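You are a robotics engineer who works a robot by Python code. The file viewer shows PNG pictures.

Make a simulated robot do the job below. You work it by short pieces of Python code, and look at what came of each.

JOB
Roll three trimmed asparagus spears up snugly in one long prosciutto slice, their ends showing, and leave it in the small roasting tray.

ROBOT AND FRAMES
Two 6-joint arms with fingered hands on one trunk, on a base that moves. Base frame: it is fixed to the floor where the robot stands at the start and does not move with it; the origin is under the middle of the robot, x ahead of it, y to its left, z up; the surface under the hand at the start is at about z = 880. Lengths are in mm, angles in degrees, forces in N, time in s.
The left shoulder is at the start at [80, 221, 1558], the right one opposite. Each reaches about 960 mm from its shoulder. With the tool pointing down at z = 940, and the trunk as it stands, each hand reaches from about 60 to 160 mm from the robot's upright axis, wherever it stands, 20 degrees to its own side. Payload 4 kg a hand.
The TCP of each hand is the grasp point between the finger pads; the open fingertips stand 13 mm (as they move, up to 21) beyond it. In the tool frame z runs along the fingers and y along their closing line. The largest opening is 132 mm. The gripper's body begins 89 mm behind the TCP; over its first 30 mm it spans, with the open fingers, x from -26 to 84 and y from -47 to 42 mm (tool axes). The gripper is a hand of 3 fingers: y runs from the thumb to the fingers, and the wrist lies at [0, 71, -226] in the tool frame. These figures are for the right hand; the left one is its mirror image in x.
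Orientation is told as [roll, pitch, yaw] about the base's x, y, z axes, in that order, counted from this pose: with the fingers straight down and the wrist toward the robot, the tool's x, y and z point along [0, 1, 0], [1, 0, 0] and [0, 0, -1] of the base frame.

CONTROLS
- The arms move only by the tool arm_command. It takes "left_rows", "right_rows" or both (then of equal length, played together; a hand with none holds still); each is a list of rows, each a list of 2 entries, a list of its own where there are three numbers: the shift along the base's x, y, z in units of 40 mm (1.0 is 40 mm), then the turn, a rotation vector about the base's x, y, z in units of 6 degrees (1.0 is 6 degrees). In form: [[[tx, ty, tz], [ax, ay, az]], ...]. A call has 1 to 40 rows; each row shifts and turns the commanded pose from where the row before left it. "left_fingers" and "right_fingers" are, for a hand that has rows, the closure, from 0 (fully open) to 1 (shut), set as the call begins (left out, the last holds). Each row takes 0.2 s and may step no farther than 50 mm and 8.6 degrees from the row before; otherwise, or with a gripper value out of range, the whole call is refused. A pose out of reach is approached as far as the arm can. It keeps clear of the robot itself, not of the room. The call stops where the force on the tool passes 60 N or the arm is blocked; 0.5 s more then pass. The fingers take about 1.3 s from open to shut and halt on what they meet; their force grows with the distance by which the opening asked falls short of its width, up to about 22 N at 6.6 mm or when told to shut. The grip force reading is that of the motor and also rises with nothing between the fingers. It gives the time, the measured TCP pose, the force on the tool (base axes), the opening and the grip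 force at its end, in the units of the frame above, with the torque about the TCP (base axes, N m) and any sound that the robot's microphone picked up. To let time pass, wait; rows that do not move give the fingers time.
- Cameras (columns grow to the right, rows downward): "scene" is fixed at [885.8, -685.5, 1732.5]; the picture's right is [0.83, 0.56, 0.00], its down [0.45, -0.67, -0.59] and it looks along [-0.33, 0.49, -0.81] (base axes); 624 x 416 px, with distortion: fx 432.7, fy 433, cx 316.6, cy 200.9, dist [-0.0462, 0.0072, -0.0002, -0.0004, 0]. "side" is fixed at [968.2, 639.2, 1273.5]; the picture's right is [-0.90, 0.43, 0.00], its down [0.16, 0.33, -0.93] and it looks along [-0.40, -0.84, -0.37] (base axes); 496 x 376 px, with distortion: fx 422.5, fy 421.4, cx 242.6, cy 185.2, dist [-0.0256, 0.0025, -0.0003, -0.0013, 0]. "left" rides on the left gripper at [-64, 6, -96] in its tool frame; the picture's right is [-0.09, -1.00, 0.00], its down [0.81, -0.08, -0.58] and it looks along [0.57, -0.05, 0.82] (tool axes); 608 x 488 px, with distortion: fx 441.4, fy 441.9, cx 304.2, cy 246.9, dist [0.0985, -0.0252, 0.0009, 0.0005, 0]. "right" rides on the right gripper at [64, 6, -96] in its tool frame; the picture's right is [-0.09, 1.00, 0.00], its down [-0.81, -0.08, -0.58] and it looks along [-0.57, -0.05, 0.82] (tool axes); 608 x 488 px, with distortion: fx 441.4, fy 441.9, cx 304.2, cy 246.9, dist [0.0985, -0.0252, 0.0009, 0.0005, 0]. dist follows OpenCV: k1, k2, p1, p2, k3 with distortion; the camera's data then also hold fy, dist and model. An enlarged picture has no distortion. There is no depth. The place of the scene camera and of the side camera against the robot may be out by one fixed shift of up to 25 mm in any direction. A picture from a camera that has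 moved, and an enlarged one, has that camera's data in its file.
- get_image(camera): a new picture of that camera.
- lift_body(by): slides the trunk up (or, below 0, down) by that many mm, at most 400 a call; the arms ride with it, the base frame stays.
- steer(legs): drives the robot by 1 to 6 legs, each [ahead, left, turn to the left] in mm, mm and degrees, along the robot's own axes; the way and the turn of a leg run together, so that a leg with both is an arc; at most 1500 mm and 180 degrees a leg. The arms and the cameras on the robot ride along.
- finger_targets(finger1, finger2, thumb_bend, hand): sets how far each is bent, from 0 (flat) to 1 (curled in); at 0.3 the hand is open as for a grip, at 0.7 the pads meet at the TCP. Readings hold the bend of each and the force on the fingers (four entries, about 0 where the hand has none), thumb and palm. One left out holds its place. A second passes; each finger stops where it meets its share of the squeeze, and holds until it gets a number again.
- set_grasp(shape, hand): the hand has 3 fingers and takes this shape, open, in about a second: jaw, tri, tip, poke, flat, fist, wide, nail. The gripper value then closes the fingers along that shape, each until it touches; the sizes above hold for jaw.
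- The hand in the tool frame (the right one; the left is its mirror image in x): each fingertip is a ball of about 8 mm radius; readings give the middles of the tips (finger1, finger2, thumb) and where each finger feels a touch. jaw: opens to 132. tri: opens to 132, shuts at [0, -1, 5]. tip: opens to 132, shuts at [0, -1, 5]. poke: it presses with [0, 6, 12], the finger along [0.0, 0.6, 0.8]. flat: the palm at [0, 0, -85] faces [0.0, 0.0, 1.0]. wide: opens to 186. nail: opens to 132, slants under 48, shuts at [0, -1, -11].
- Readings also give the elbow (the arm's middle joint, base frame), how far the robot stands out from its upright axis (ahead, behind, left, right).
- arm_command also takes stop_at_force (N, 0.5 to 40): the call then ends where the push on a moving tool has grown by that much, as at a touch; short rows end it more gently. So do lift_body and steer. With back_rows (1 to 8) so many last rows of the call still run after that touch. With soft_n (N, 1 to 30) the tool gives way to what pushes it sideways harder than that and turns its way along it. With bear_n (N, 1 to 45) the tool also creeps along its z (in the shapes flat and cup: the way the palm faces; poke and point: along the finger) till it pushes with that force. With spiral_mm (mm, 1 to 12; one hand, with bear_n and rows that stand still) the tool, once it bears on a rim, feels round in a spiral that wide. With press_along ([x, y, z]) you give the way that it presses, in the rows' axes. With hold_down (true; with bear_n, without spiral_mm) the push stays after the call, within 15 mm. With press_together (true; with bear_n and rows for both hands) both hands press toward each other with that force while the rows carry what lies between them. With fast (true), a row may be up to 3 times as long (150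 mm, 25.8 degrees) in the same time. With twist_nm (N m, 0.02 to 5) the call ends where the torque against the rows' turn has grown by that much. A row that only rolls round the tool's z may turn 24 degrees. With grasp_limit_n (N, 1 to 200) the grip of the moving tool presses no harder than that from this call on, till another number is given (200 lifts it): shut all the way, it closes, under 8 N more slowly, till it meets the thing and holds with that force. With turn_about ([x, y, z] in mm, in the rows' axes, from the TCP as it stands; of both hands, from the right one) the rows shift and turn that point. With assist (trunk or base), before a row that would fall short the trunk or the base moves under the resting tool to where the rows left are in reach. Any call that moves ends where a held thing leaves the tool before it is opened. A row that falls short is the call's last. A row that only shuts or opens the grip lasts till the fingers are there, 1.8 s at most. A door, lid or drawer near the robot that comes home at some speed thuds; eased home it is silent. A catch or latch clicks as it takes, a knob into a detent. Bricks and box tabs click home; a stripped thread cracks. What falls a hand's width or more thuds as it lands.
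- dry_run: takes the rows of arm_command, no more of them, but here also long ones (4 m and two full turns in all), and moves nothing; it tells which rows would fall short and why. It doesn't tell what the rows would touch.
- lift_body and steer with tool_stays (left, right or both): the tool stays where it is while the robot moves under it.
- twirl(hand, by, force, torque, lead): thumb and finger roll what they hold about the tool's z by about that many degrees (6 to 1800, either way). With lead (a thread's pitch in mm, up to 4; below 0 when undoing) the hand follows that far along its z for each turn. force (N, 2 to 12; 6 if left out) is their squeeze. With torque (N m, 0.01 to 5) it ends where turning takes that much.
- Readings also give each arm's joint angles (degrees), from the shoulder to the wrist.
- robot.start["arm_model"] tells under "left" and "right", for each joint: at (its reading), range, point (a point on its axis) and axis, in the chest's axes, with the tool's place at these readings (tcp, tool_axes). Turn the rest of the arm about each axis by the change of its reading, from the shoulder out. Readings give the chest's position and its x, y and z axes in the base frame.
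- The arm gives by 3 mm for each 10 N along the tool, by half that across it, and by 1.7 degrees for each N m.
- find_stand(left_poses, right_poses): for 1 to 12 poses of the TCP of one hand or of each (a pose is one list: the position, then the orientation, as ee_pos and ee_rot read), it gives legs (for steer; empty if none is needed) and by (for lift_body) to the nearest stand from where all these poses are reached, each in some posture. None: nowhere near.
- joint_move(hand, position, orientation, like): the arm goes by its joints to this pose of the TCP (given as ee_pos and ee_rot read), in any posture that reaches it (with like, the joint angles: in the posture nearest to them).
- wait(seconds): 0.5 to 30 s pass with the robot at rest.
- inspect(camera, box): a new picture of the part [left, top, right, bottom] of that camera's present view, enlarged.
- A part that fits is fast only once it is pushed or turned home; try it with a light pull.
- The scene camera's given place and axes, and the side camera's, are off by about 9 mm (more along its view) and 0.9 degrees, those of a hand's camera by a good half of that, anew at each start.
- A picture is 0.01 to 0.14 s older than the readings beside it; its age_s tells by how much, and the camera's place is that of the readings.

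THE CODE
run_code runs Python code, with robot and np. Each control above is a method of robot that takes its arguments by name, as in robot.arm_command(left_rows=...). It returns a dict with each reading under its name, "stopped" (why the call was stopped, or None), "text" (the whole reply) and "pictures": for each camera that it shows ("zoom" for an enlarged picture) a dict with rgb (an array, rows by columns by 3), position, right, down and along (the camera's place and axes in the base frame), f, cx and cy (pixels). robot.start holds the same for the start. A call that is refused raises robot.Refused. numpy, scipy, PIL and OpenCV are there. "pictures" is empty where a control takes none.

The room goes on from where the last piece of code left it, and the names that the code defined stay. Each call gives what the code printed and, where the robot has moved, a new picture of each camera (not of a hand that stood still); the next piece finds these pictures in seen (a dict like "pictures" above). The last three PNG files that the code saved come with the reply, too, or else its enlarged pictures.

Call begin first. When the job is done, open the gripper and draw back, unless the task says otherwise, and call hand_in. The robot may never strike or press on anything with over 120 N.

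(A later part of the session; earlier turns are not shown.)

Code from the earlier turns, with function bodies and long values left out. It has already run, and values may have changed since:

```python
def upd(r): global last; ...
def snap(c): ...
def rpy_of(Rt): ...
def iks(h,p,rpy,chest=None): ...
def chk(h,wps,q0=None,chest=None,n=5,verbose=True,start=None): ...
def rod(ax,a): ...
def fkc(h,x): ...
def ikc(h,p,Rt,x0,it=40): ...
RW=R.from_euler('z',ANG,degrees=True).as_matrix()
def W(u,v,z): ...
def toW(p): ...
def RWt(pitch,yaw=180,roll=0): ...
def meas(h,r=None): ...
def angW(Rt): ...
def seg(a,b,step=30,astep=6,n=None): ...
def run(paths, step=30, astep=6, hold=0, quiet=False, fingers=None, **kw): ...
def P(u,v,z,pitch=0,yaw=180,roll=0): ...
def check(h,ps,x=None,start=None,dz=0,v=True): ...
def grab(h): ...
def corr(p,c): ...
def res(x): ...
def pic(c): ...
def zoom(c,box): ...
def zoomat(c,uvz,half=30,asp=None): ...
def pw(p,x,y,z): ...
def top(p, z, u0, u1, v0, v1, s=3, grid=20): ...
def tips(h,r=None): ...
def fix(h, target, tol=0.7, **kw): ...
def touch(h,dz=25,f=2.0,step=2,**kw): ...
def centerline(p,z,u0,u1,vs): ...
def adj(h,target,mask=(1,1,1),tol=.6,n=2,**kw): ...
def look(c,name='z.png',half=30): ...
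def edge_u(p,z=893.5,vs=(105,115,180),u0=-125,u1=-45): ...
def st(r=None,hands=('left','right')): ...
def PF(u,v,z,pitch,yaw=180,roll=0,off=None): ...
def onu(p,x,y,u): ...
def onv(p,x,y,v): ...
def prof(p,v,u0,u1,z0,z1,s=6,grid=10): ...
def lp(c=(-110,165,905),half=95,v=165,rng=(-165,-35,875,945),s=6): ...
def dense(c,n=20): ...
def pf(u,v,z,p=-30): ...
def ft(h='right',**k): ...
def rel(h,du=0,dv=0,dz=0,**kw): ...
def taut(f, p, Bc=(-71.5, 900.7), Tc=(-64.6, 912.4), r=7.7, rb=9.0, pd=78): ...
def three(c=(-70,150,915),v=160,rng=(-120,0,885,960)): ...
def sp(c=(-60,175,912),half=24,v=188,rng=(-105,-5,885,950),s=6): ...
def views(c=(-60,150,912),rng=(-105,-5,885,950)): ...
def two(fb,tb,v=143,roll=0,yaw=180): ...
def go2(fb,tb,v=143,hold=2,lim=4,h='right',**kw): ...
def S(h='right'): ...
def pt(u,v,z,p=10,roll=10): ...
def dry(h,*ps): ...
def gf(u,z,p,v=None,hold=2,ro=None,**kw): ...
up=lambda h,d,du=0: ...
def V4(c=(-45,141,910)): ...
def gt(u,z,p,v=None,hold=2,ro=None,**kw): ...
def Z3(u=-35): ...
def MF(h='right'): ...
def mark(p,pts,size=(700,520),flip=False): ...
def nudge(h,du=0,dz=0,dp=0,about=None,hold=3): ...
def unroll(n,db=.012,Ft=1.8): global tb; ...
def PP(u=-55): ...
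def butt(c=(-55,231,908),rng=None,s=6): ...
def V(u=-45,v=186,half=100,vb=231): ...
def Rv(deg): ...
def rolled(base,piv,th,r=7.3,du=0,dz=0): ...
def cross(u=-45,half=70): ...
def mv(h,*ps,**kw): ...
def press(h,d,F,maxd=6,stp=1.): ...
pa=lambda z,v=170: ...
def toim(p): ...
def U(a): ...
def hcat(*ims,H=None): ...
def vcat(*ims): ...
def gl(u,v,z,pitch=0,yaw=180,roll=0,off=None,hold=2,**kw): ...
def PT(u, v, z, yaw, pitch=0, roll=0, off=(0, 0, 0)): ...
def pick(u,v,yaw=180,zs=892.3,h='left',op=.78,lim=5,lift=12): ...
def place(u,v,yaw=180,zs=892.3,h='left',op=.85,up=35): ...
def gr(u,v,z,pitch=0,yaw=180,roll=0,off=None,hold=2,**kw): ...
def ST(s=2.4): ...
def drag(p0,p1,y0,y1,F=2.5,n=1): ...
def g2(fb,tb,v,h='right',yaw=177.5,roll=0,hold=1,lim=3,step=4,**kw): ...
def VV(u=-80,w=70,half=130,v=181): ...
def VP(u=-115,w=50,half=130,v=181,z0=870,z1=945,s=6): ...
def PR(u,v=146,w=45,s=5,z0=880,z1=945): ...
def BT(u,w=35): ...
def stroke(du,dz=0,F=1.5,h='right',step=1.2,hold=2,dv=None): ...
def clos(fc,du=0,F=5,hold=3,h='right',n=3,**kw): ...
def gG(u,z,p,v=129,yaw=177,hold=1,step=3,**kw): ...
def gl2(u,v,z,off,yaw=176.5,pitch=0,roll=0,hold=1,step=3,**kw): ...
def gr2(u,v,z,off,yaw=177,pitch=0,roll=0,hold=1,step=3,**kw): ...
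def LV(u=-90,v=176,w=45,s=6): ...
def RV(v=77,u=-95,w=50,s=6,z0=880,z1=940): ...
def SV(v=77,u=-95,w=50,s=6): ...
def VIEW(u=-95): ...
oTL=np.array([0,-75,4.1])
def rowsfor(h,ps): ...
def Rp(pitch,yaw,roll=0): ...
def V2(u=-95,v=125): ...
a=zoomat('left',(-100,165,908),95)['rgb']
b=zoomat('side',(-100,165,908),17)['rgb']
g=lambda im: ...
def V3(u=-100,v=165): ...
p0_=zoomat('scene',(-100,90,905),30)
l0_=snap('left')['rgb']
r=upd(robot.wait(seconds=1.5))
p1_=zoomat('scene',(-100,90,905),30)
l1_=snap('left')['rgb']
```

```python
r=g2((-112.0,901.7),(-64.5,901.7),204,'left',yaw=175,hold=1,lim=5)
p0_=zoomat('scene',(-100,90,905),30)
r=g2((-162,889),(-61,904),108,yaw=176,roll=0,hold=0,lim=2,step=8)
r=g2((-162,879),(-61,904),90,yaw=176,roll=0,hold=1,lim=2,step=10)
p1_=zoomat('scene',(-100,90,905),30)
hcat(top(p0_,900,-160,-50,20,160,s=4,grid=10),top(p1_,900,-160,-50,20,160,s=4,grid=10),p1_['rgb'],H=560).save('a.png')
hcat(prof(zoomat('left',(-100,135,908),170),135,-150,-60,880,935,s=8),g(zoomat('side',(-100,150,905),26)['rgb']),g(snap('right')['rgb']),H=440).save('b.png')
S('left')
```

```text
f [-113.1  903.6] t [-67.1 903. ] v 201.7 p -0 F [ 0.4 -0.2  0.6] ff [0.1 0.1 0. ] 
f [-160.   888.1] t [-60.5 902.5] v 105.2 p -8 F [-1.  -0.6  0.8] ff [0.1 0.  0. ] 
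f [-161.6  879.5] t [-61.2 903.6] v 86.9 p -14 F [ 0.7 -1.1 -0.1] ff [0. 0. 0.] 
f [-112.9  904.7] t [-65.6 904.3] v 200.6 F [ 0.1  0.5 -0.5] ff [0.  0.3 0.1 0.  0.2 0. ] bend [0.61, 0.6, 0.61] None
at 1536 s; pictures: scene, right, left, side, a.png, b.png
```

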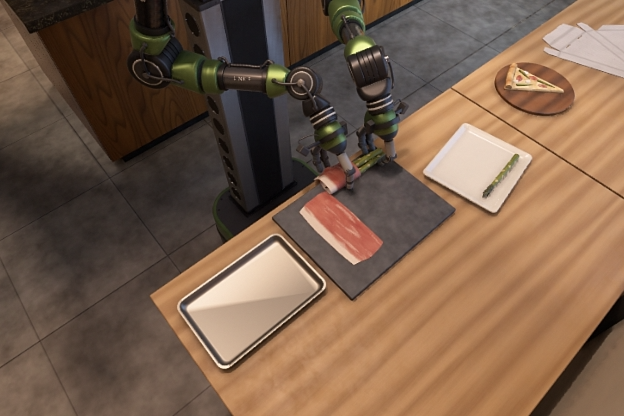

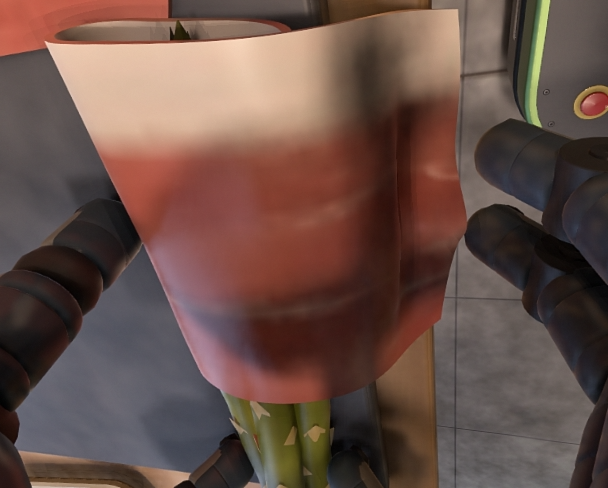

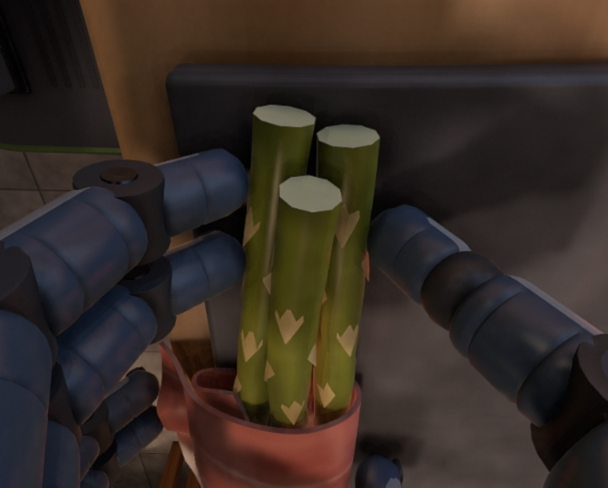

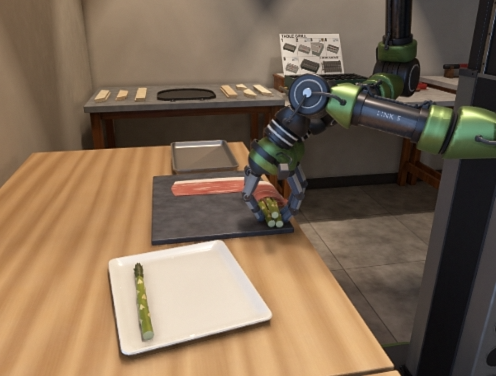

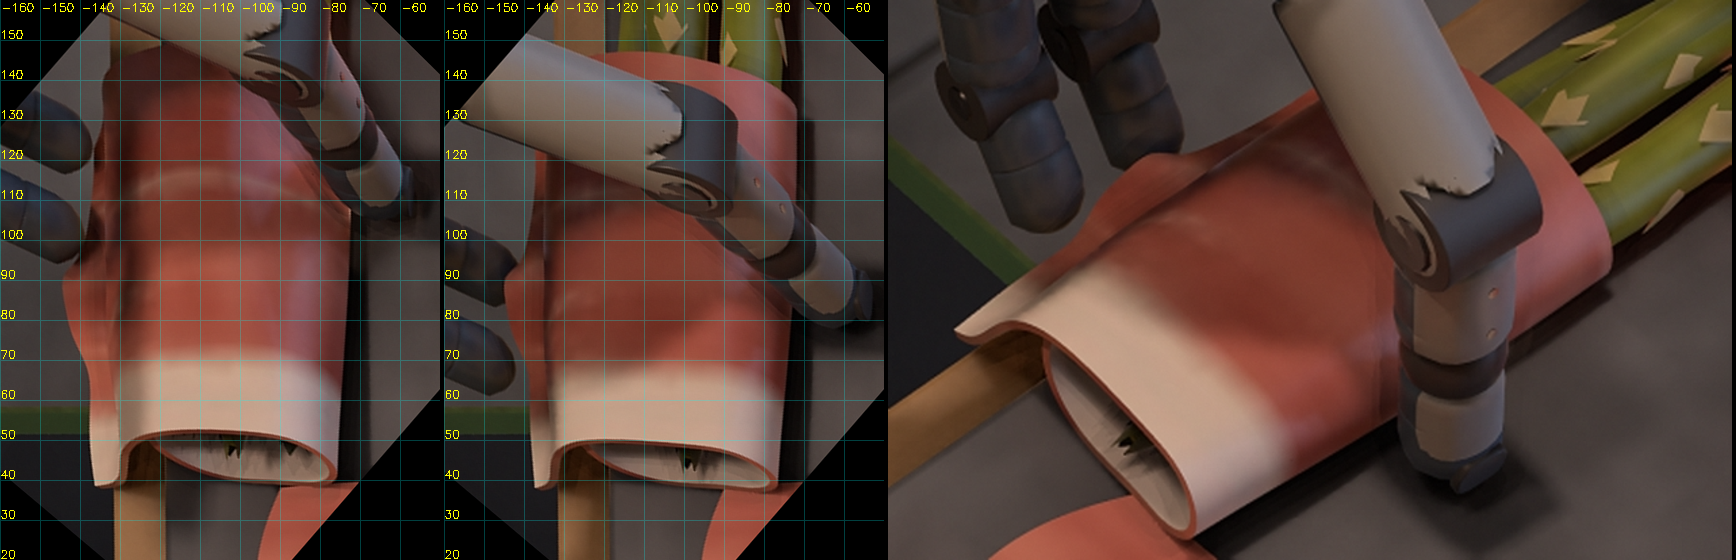

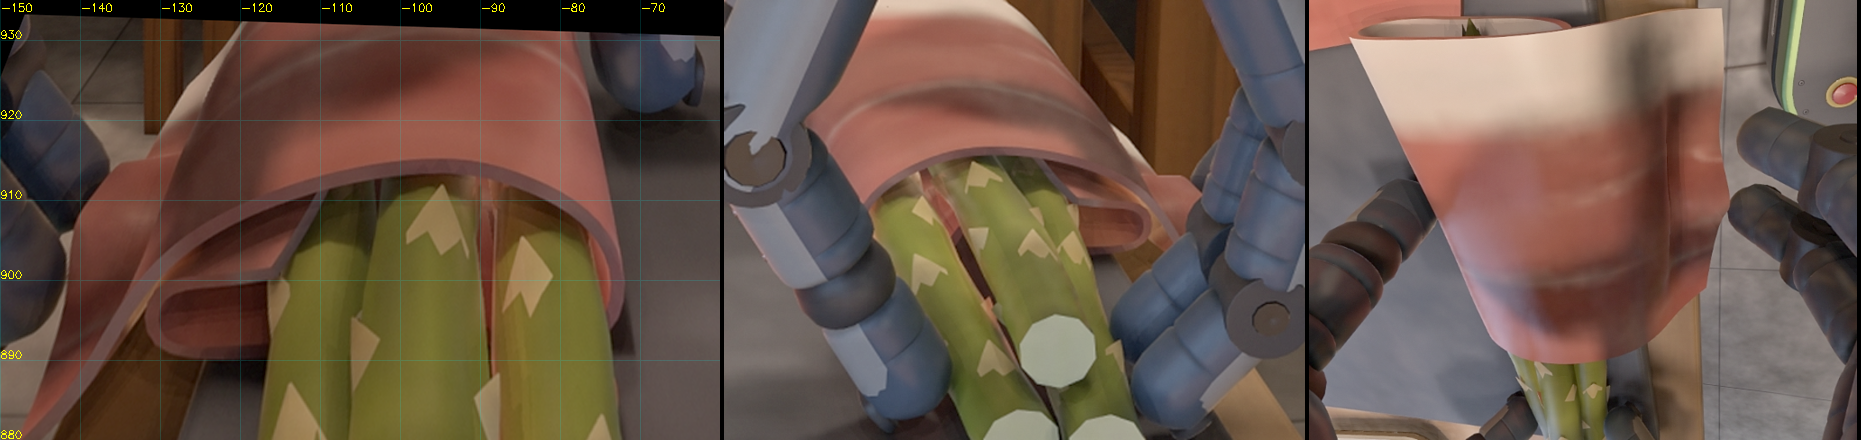

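```python
for fb in [(-162,872),(-153,872),(-152.5,884),(-152.5,894),(-152,902),(-146,903),(-141,900)]:
    r=g2(fb,(-62,904.5),89,yaw=176,roll=0,hold=1,lim=2,step=5)
    F_=np.array(r['right_ft_force'])@RW
    if np.abs(F_).max()>4: break
def V4(u=-100,v=135):
    p1_=zoomat('scene',(u,v-45,905),32)
    hcat(top(p1_,900,u-60,u+50,v-115,v+25,s=4,grid=10),p1_['rgb'],H=560).save('a.png')
    hcat(prof(zoomat('left',(u,v,908),170),v,u-50,u+40,880,935,s=8),g(zoomat('side',(u,v+15,905),26)['rgb']),g(snap('right')['rgb']),H=440).save('b.png')
V4()
```

```text
f [-161.7  871.7] t [-61.4 902.5] v 88.6 p -18 F [ 0.7 -0.6  0. ] ff [0.1 0.  0. ] 
f [-152.8  871.8] t [-62.  903.8] v 88.1 p -20 F [ 0.1 -0.4  0.5] ff [0.  0.2 0. ] 
f [-151.8  883. ] t [-61.8 902.9] v 87.3 p -13 F [-0.4 -0.6 -0.2] ff [0.1 0.  0. ] 
f [-151.3  893.4] t [-60.9 902.8] v 86.4 p -7 F [0.1 0.7 0.3] ff [0. 0. 0.] 
f [-151.3  901.6] t [-60.5 903.2] v 86.8 p -2 F [0.3 1.  0.6] ff [0.  0.  0.1] 
f [-143.9  901.9] t [-60.8 903.2] v 87.4 p -1 F [ 0.2 -0.3  0.1] ff [0. 0. 0.] 
f [-139.4  898.5] t [-62.6 902. ] v 87.9 p -3 F [0.1 0.2 0.6] ff [0.  0.  0.1]
at 1546 s; pictures: scene, right, side, a.png, b.png
```

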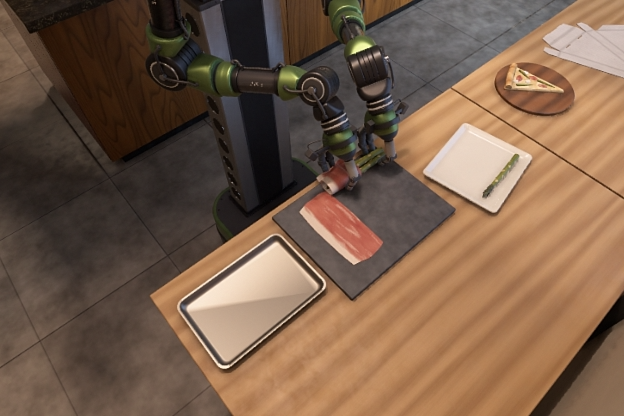

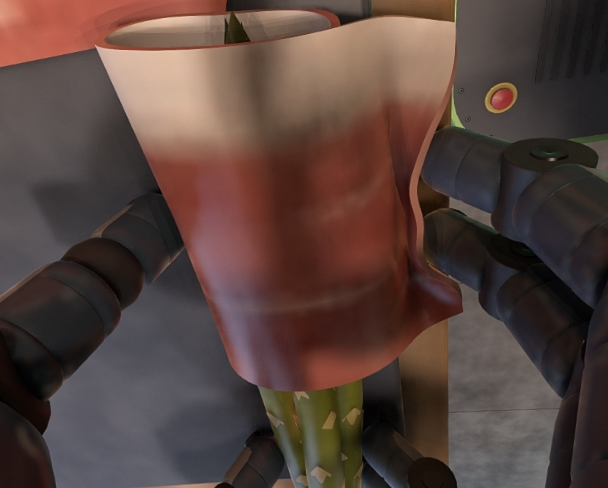

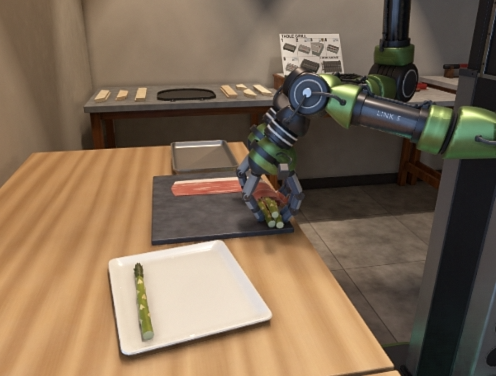

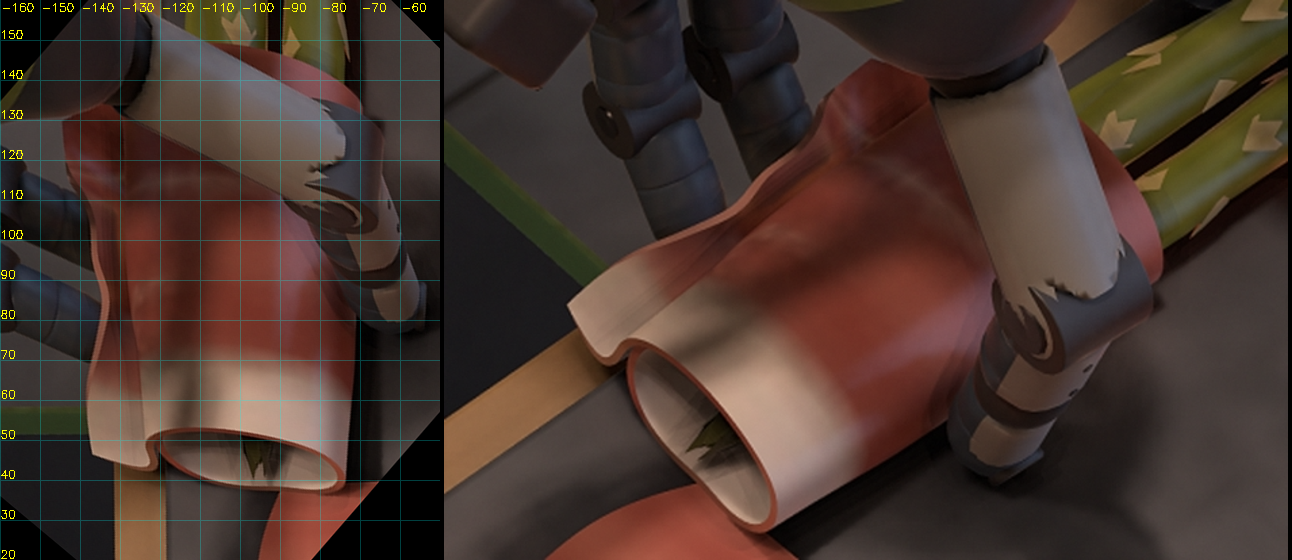

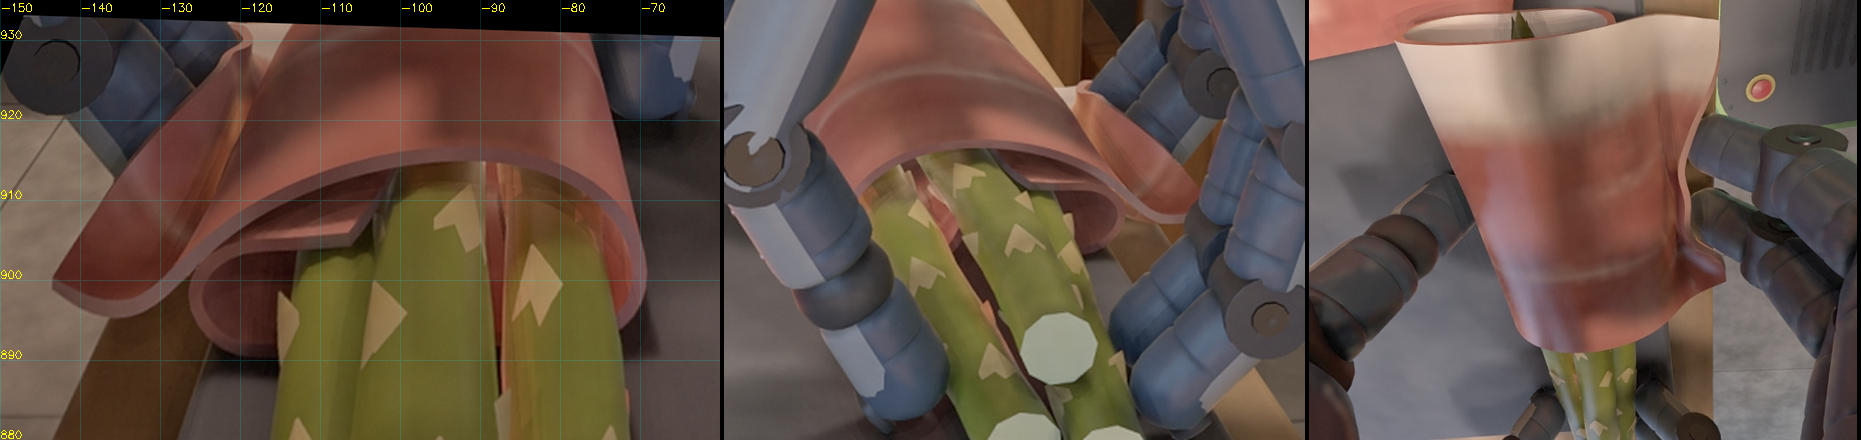

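```python
print(robot.dry_run(right_rows=rowsfor('right',[PT(-92,136,908,176,6,4,off=(0,-.5,4.6))]))['text'][:200])
for fb in [(-152,898),(-160,900),(-158,914),(-138,916),(-128,911.5),(-123,910)]:
    r=g2(fb,(-64,904),88,yaw=176,roll=0,hold=1,lim=2,step=6)
V4()
```

```text
every row is in reach
right fingertips at the last pose, as now bent (base frame): [[522.0, -64.0, 910.0], [530.0, -42.0, 912.0], [598.0, -78.0, 904.0]]
f [-150.4  898. ] t [-62.2 902.9] v 86.7 p -4 F [ 0.5 -0.9  0.1] ff [0.1 0.1 0.1] 
f [-157.4  898.5] t [-62.1 901.3] v 84.2 p -2 F [-0.1  0.7  0.8] ff [0.  0.1 0. ] 
f [-158.8  913.2] t [-64.8 903. ] v 84.8 p 6 F [-0.1  0.2  0. ] ff [0. 0. 0.] 
f [-136.1  916.6] t [-62.1 903.8] v 87.3 p 9 F [-0.1 -0.   0.4] ff [0.  0.1 0. ] 
f [-127.   909.8] t [-65.5 902.5] v 87.1 p 7 F [-0.5 -0.6  0.5] ff [0. 0. 0.] 
f [-122.8  909.6] t [-64.5 903.9] v 87.8 p 6 F [-1.   0.3  1.7] ff [0.  0.  0.1]
at 1554 s; pictures: scene, right, side, a.png, b.png
```

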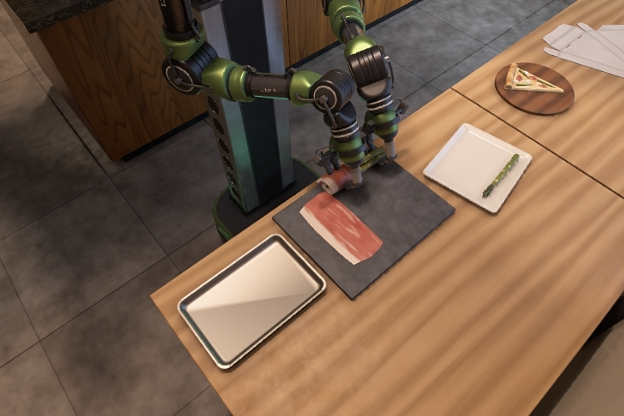

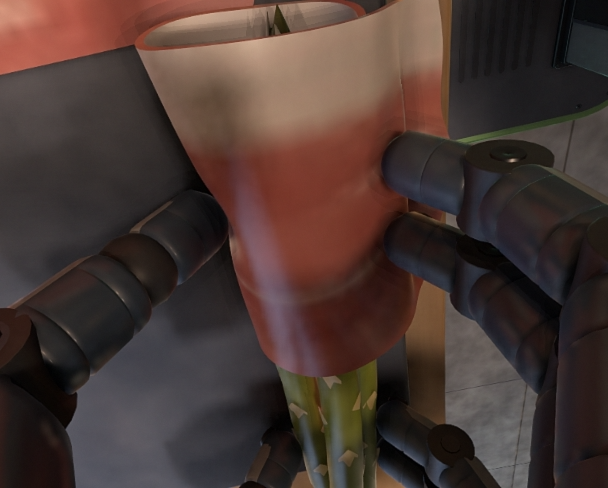

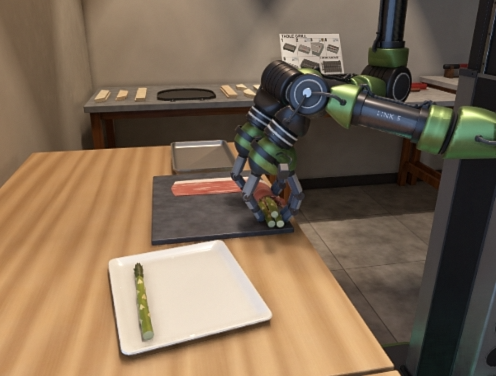

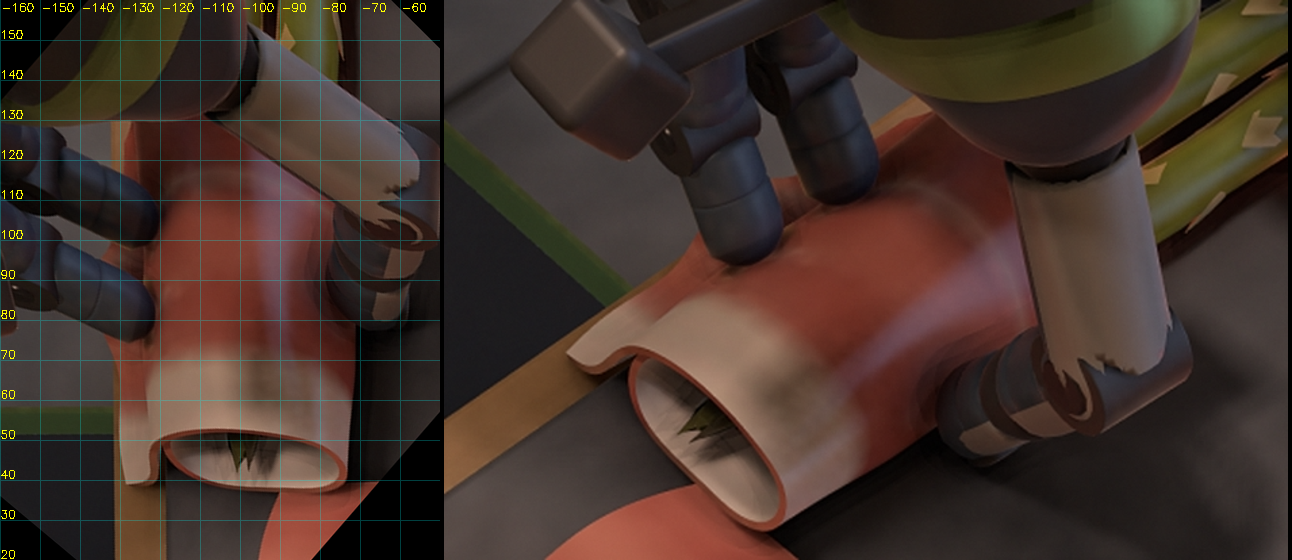

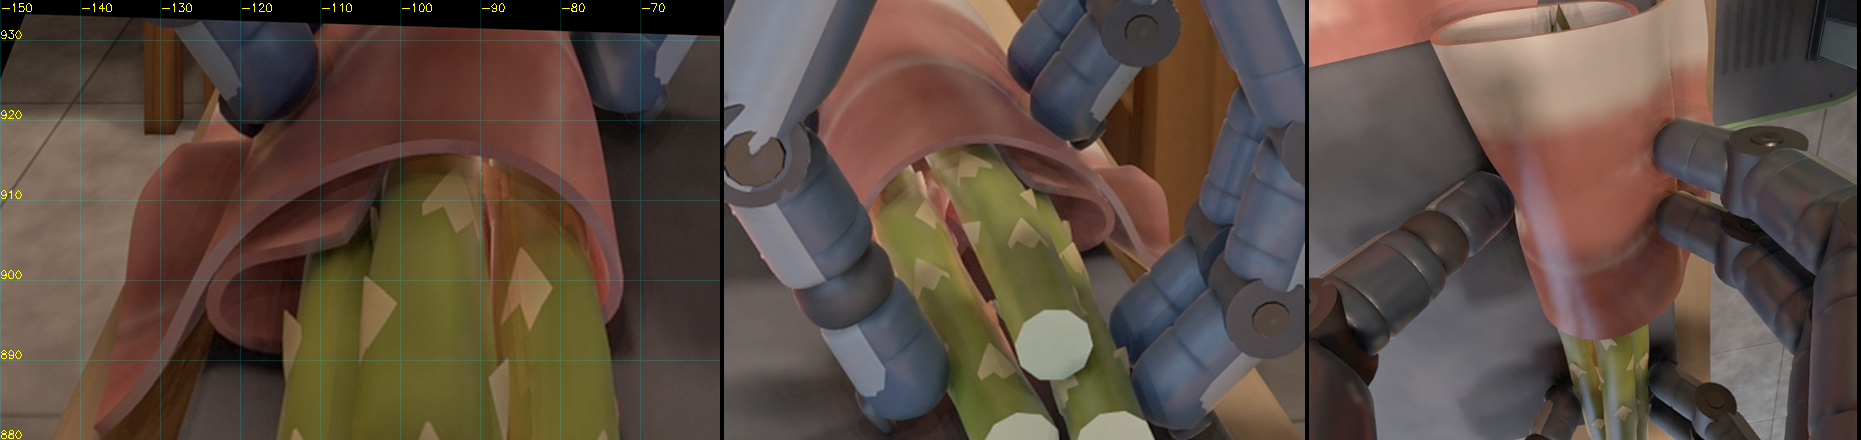

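```python
def pose2(fb,tb,v,yaw=176,roll=0):
    fb=np.array(fb,float);tb=np.array(tb,float)
    d=tb-fb;D=np.linalg.norm(d);p=np.degrees(np.arctan2(-d[1],d[0]))
    fc=float(np.clip(1-(D-17)/132,0,1));m=(fb+tb)/2
    return PT(m[0],v,m[1],yaw,p+np.degrees(1.2/D),roll,off=(0,-.5,4.6)),fc
def both(Lq,Rq,step=3,hold=1,lim=4,**kw):
    r=run({'left':[Lq[0]],'right':[Rq[0]]},fingers={'left':Lq[1],'right':Rq[1]},step=step,hold=hold,quiet=True,grasp_limit_n=lim,**kw)
    S('left');S('right');return r
r=both(pose2((-110,901.5),(-66.5,901.5),204,175),pose2((-120,910),(-64.5,904.5),92,176),step=2)
r=both(pose2((-110,901.5),(-66.5,901.5),204,175),pose2((-119,910.3),(-63.5,904.8),108,176),step=4)
V4(v=150)
```

```text
f [-112.   903.1] t [-68.2 903.1] v 201.9 F [0.4 1.2 2.1] ff [0.4 0.1 0.  0.  1.8 0.1] bend [0.62, 0.62, 0.61] None
f [-119.2  910.2] t [-67.1 905.1] v 91.1 F [-0.4 -1.1  1.1] ff [0. 0. 0. 0. 0. 0.] bend [0.59, 0.59, 0.6] None
f [-111.9  902.9] t [-68.1 903.5] v 201.8 F [ 0.5 -0.1  2.2] ff [0.9 0.1 0.  0.1 2.8 0.1] bend [0.62, 0.62, 0.62] None
f [-116.7  909.4] t [-65.2 904.6] v 107.3 F [-0.9 -1.7  0.7] ff [0.  0.  0.1 0.  0.  0. ] bend [0.6, 0.59, 0.6] None
at 1558 s; pictures: scene, right, left, side, a.png, b.png
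```

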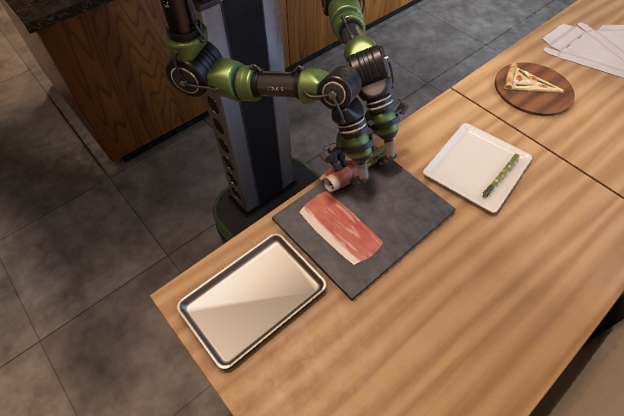

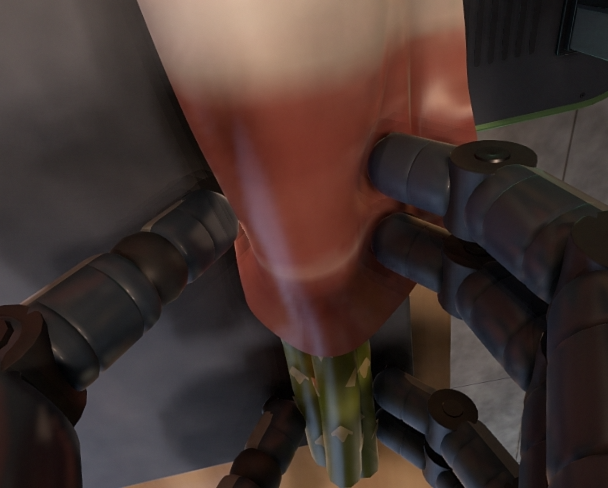

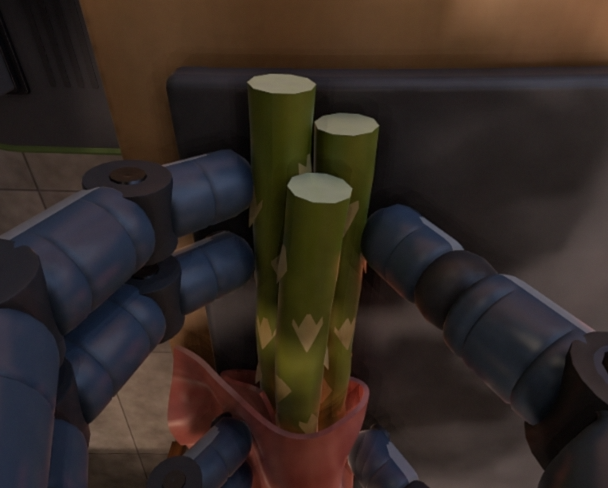

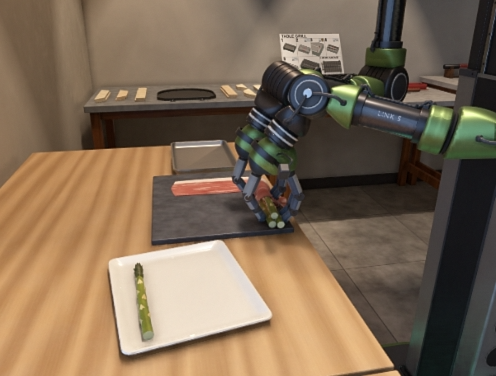

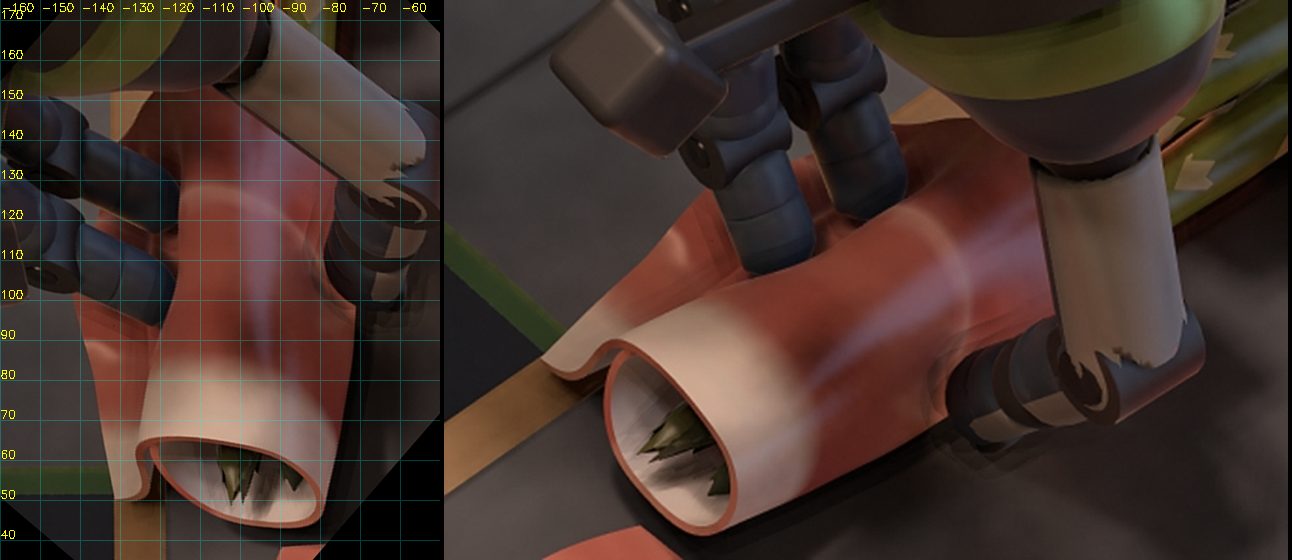

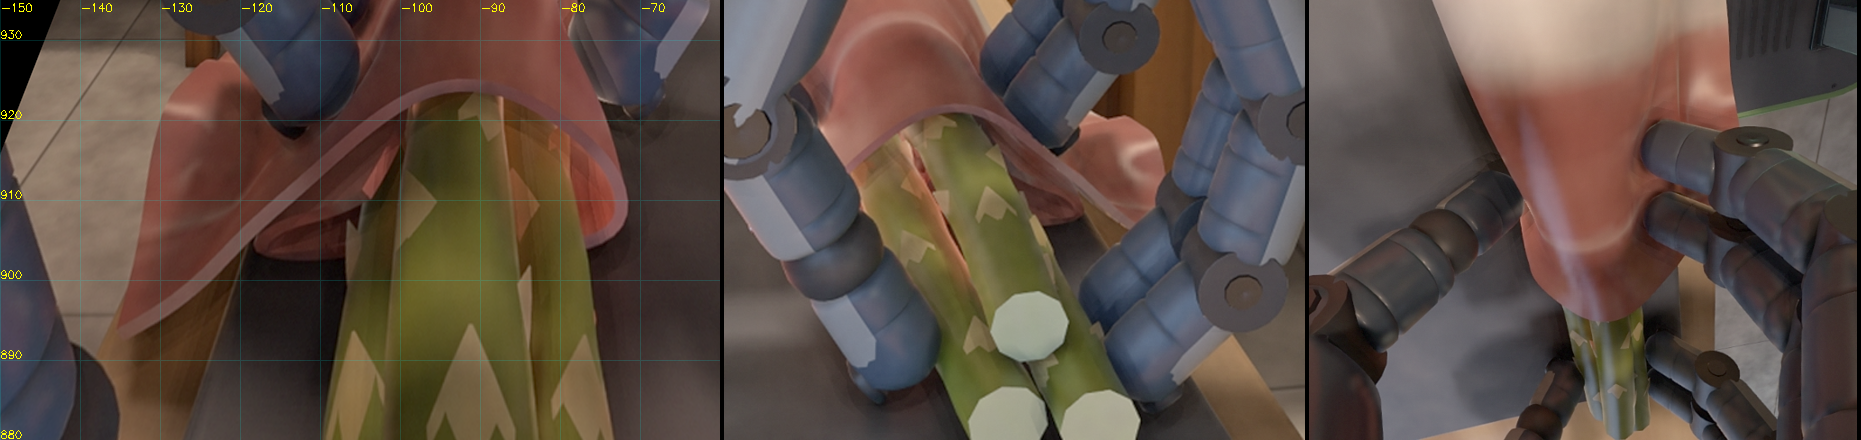

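```python
Lq=pose2((-120,902.5),(-58,902.5),204,175)
r=mv('left',Lq[0],fingers=Lq[1],hold=1,quiet=True,grasp_limit_n=5)
r=mv('left',PT(-89,215,940,175,0,0),PT(-80,290,960,178,0,-10),step=15,quiet=True)
r=g2((-116.5,909.5),(-65,904.5),108,yaw=176,hold=2,lim=3)
for i in (1,2,3):
    r=g2((-116.5+6*i,909.5),(-65+6*i,904.5),108+15*i,yaw=176+i,hold=1,lim=3,step=4)
def V5(u=-80,v=150):
    p1_=zoomat('scene',(u,v,905),50)
    hcat(top(p1_,900,u-70,u+60,v-125,v+140,s=2.6,grid=10),p1_['rgb'],H=690).save('a.png')
    hcat(g(zoomat('side',(u,v+50,905),36)['rgb']),g(snap('left')['rgb']),g(snap('right')['rgb']),H=440).save('b.png')
V5()
```

```text
f [-116.8  910.9] t [-65.3 906.1] v 107.3 p 6 F [-1.1 -0.3  1.4] ff [0. 0. 0.] 
f [-110.4  909.6] t [-58.4 904.4] v 122.8 p 6 F [-0.8 -0.2  1.2] ff [0.  0.1 0. ] 
f [-103.6  910.1] t [-52.1 905.5] v 140.0 p 6 F [ 0.  -0.8  0.6] ff [0.  0.1 0.1] 
f [-99.5 909.8] t [-47.4 905. ] v 151.2 p 6 F [-0.9 -1.9  1.6] ff [0.  0.1 0. ]
at 1568 s; pictures: scene, right, left, side, a.png, b.png
```

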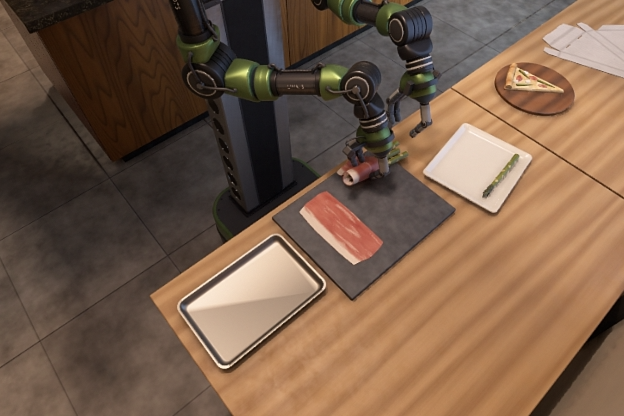

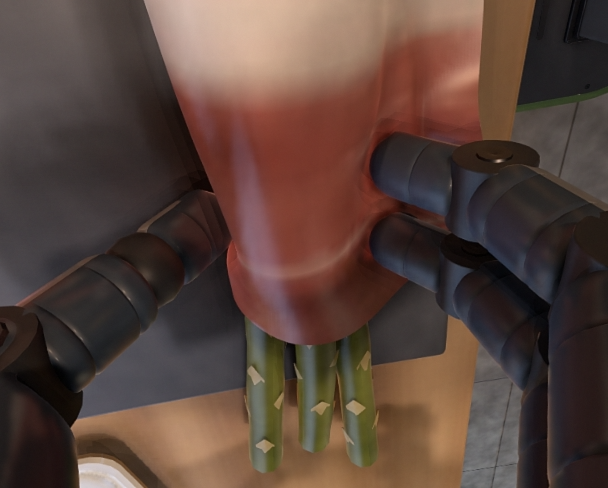

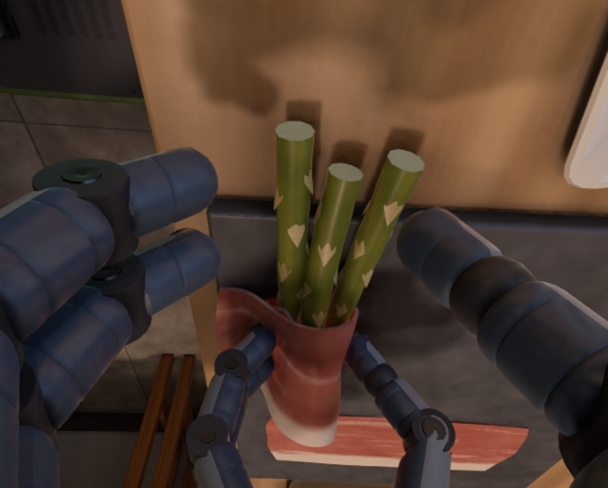

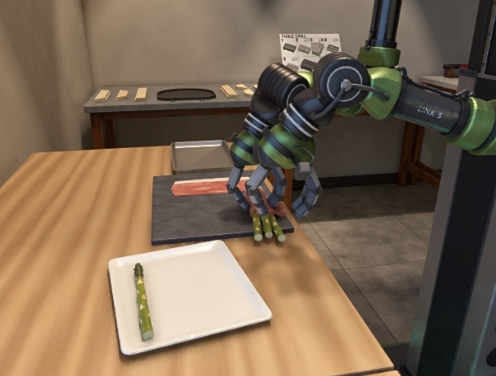

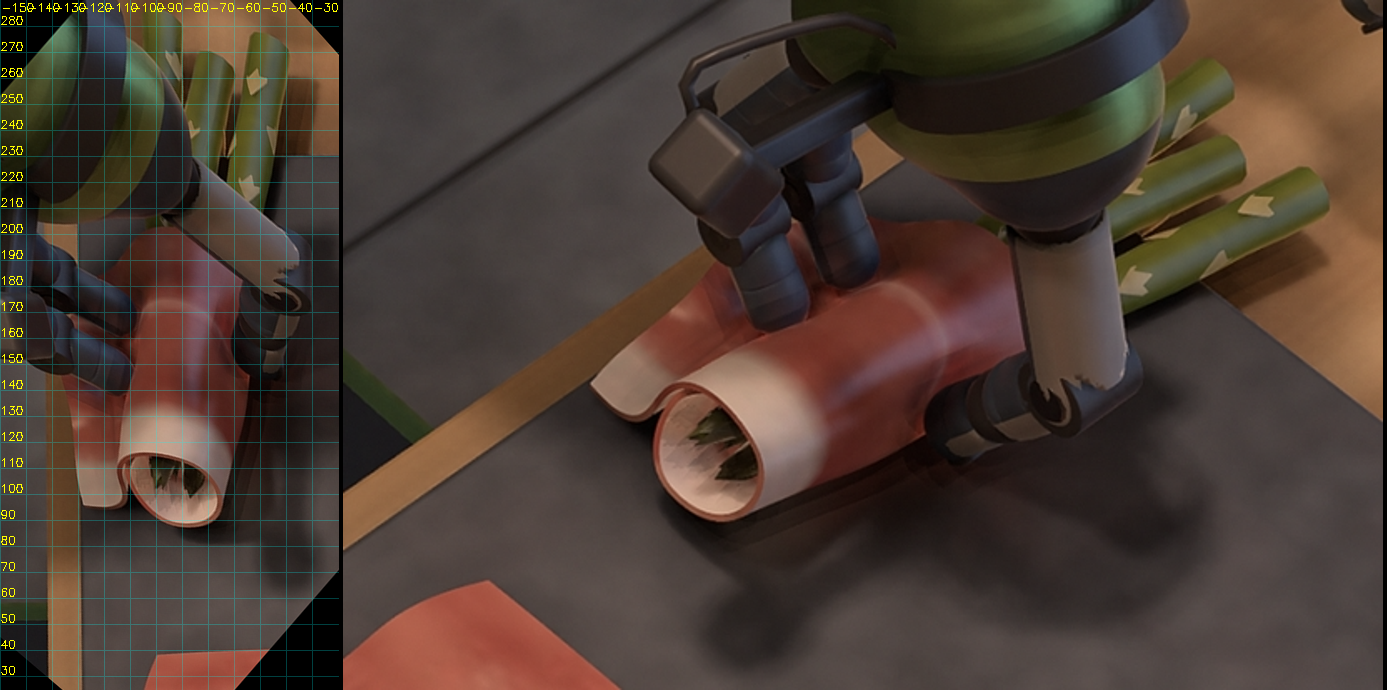

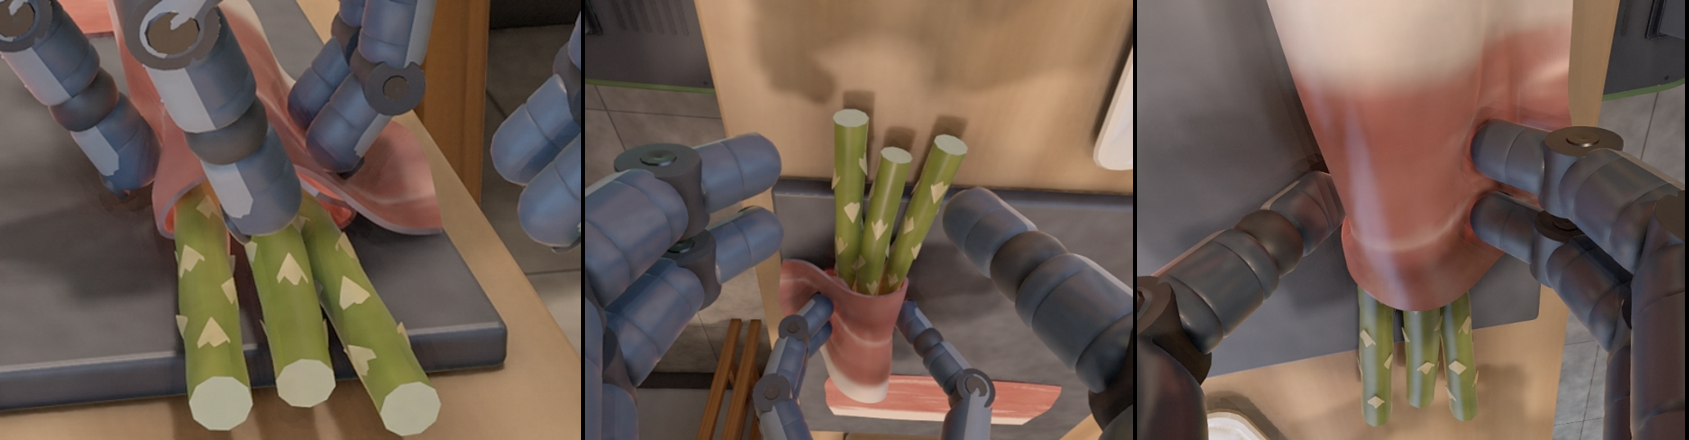

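```python
hcat(top(snap('left'),899.5,-130,-20,170,300,s=5,grid=10),top(zoomat('scene',(-75,240,900),28),899.5,-130,-20,170,300,s=5,grid=10),H=650).save('a.png')
print(robot.dry_run(left_rows=rowsfor('left',[PT(-52,300,940,180,-5,-10,off=oTL),PT(-52,295,904,180,-5,-10,off=oTL),PT(-90,232,904,180,-5,-10,off=oTL)]))['text'][:200])
```

```text
every row is in reach
left fingertips at the last pose, as now bent (base frame): [[489.0, 63.0, 893.0], [483.0, 40.0, 898.0], [546.0, 36.0, 902.0]]
at 1568 s; pictures: scene, side, a.png
```

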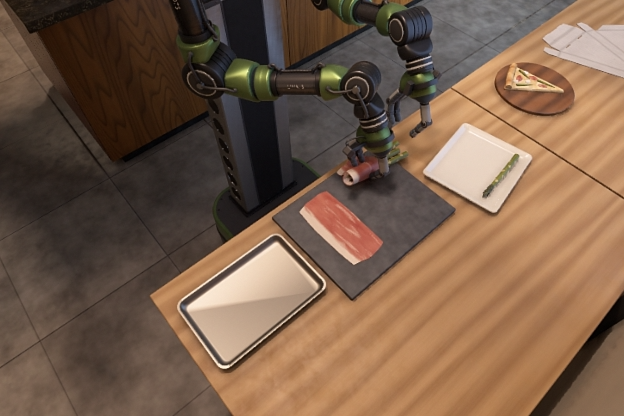

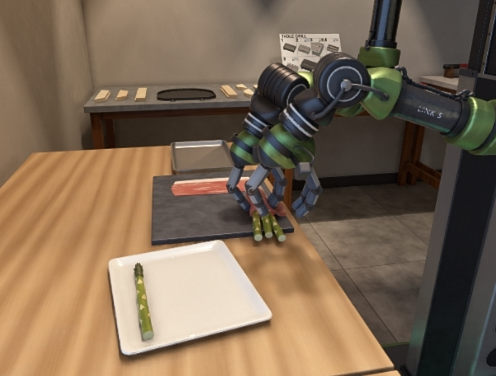

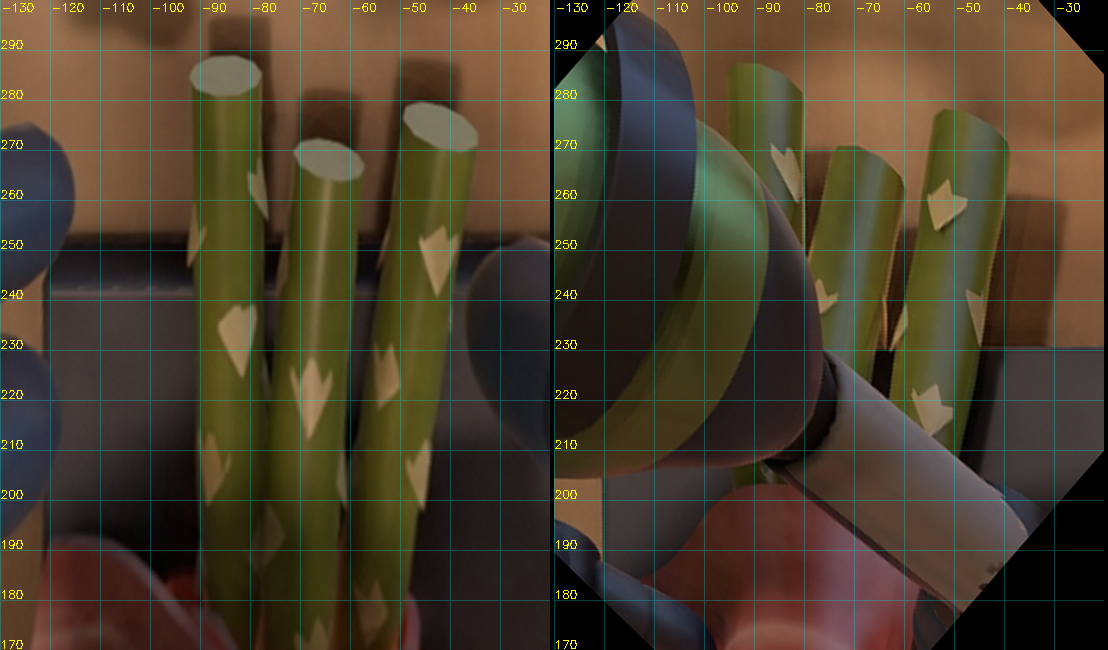

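```python
def LT(u,v,z,step=12,pitch=-5,roll=-10,yaw=180,hold=0,**kw):
    r=mv('left',PT(u,v,z,yaw,pitch,roll,off=oTL),step=step,hold=hold,quiet=True,**kw)
    print('LT',tips('left')[2].round(1),'F',np.round(np.array(r['left_ft_force'])@RW,1),'FR',np.round(np.array(r['right_ft_force'])@RW,1),(r['stopped'] or '')[:40]);return r
LT(-83,305,945,step=20,fingers=0,grasp_limit_n=200);LT(-83,301,902)
LT(-83,266,902.5,step=5,stop_at_force=6)
LT(-83,296,903);LT(-40,296,903);LT(-44,262,902.5,step=5,stop_at_force=6)
LT(-42,284,903);LT(-62.5,284,903);LT(-64,256,902.5,step=5,stop_at_force=6)
LT(-64,285,925)
V5()
```

```text
LT [-83.2 306.  945.5] F [0.4 0.  0.5] FR [-0.3 -1.   0.3] 
LT [-83.6 301.6 902. ] F [-0.2 -0.6 -0.3] FR [ 0.3 -1.1  1. ] 
LT [-82.9 267.1 903.4] F [-0.3  0.7  0.4] FR [-1.1 -0.7  1.5] 
LT [-83.4 295.2 904.1] F [0.2 0.6 0. ] FR [-1.  -0.2  2.1] 
LT [-39.9 295.7 902.9] F [ 0.1 -0.2 -0.3] FR [-1.1 -0.7  2.9] 
LT [-44.2 262.4 901.9] F [ 0.6 -0.4 -0.1] FR [ 0.2 -0.9  1.7] 
LT [-41.7 284.1 901.9] F [0.4 0.8 0.7] FR [0.4 0.  1.7] 
LT [-61.  286.2 903.8] F [-0.7  1.1 -0.8] FR [-0.2 -0.7  2.9] 
LT [-63.7 257.3 901.7] F [0.3 1.1 0.5] FR [ 0.1 -1.6  2.2] 
LT [-63.  286.3 925.1] F [ 0.5 -0.3 -0.1] FR [ 0.1 -0.7  1.8]
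at 1584 s; pictures: scene, left, side, a.png, b.png
```

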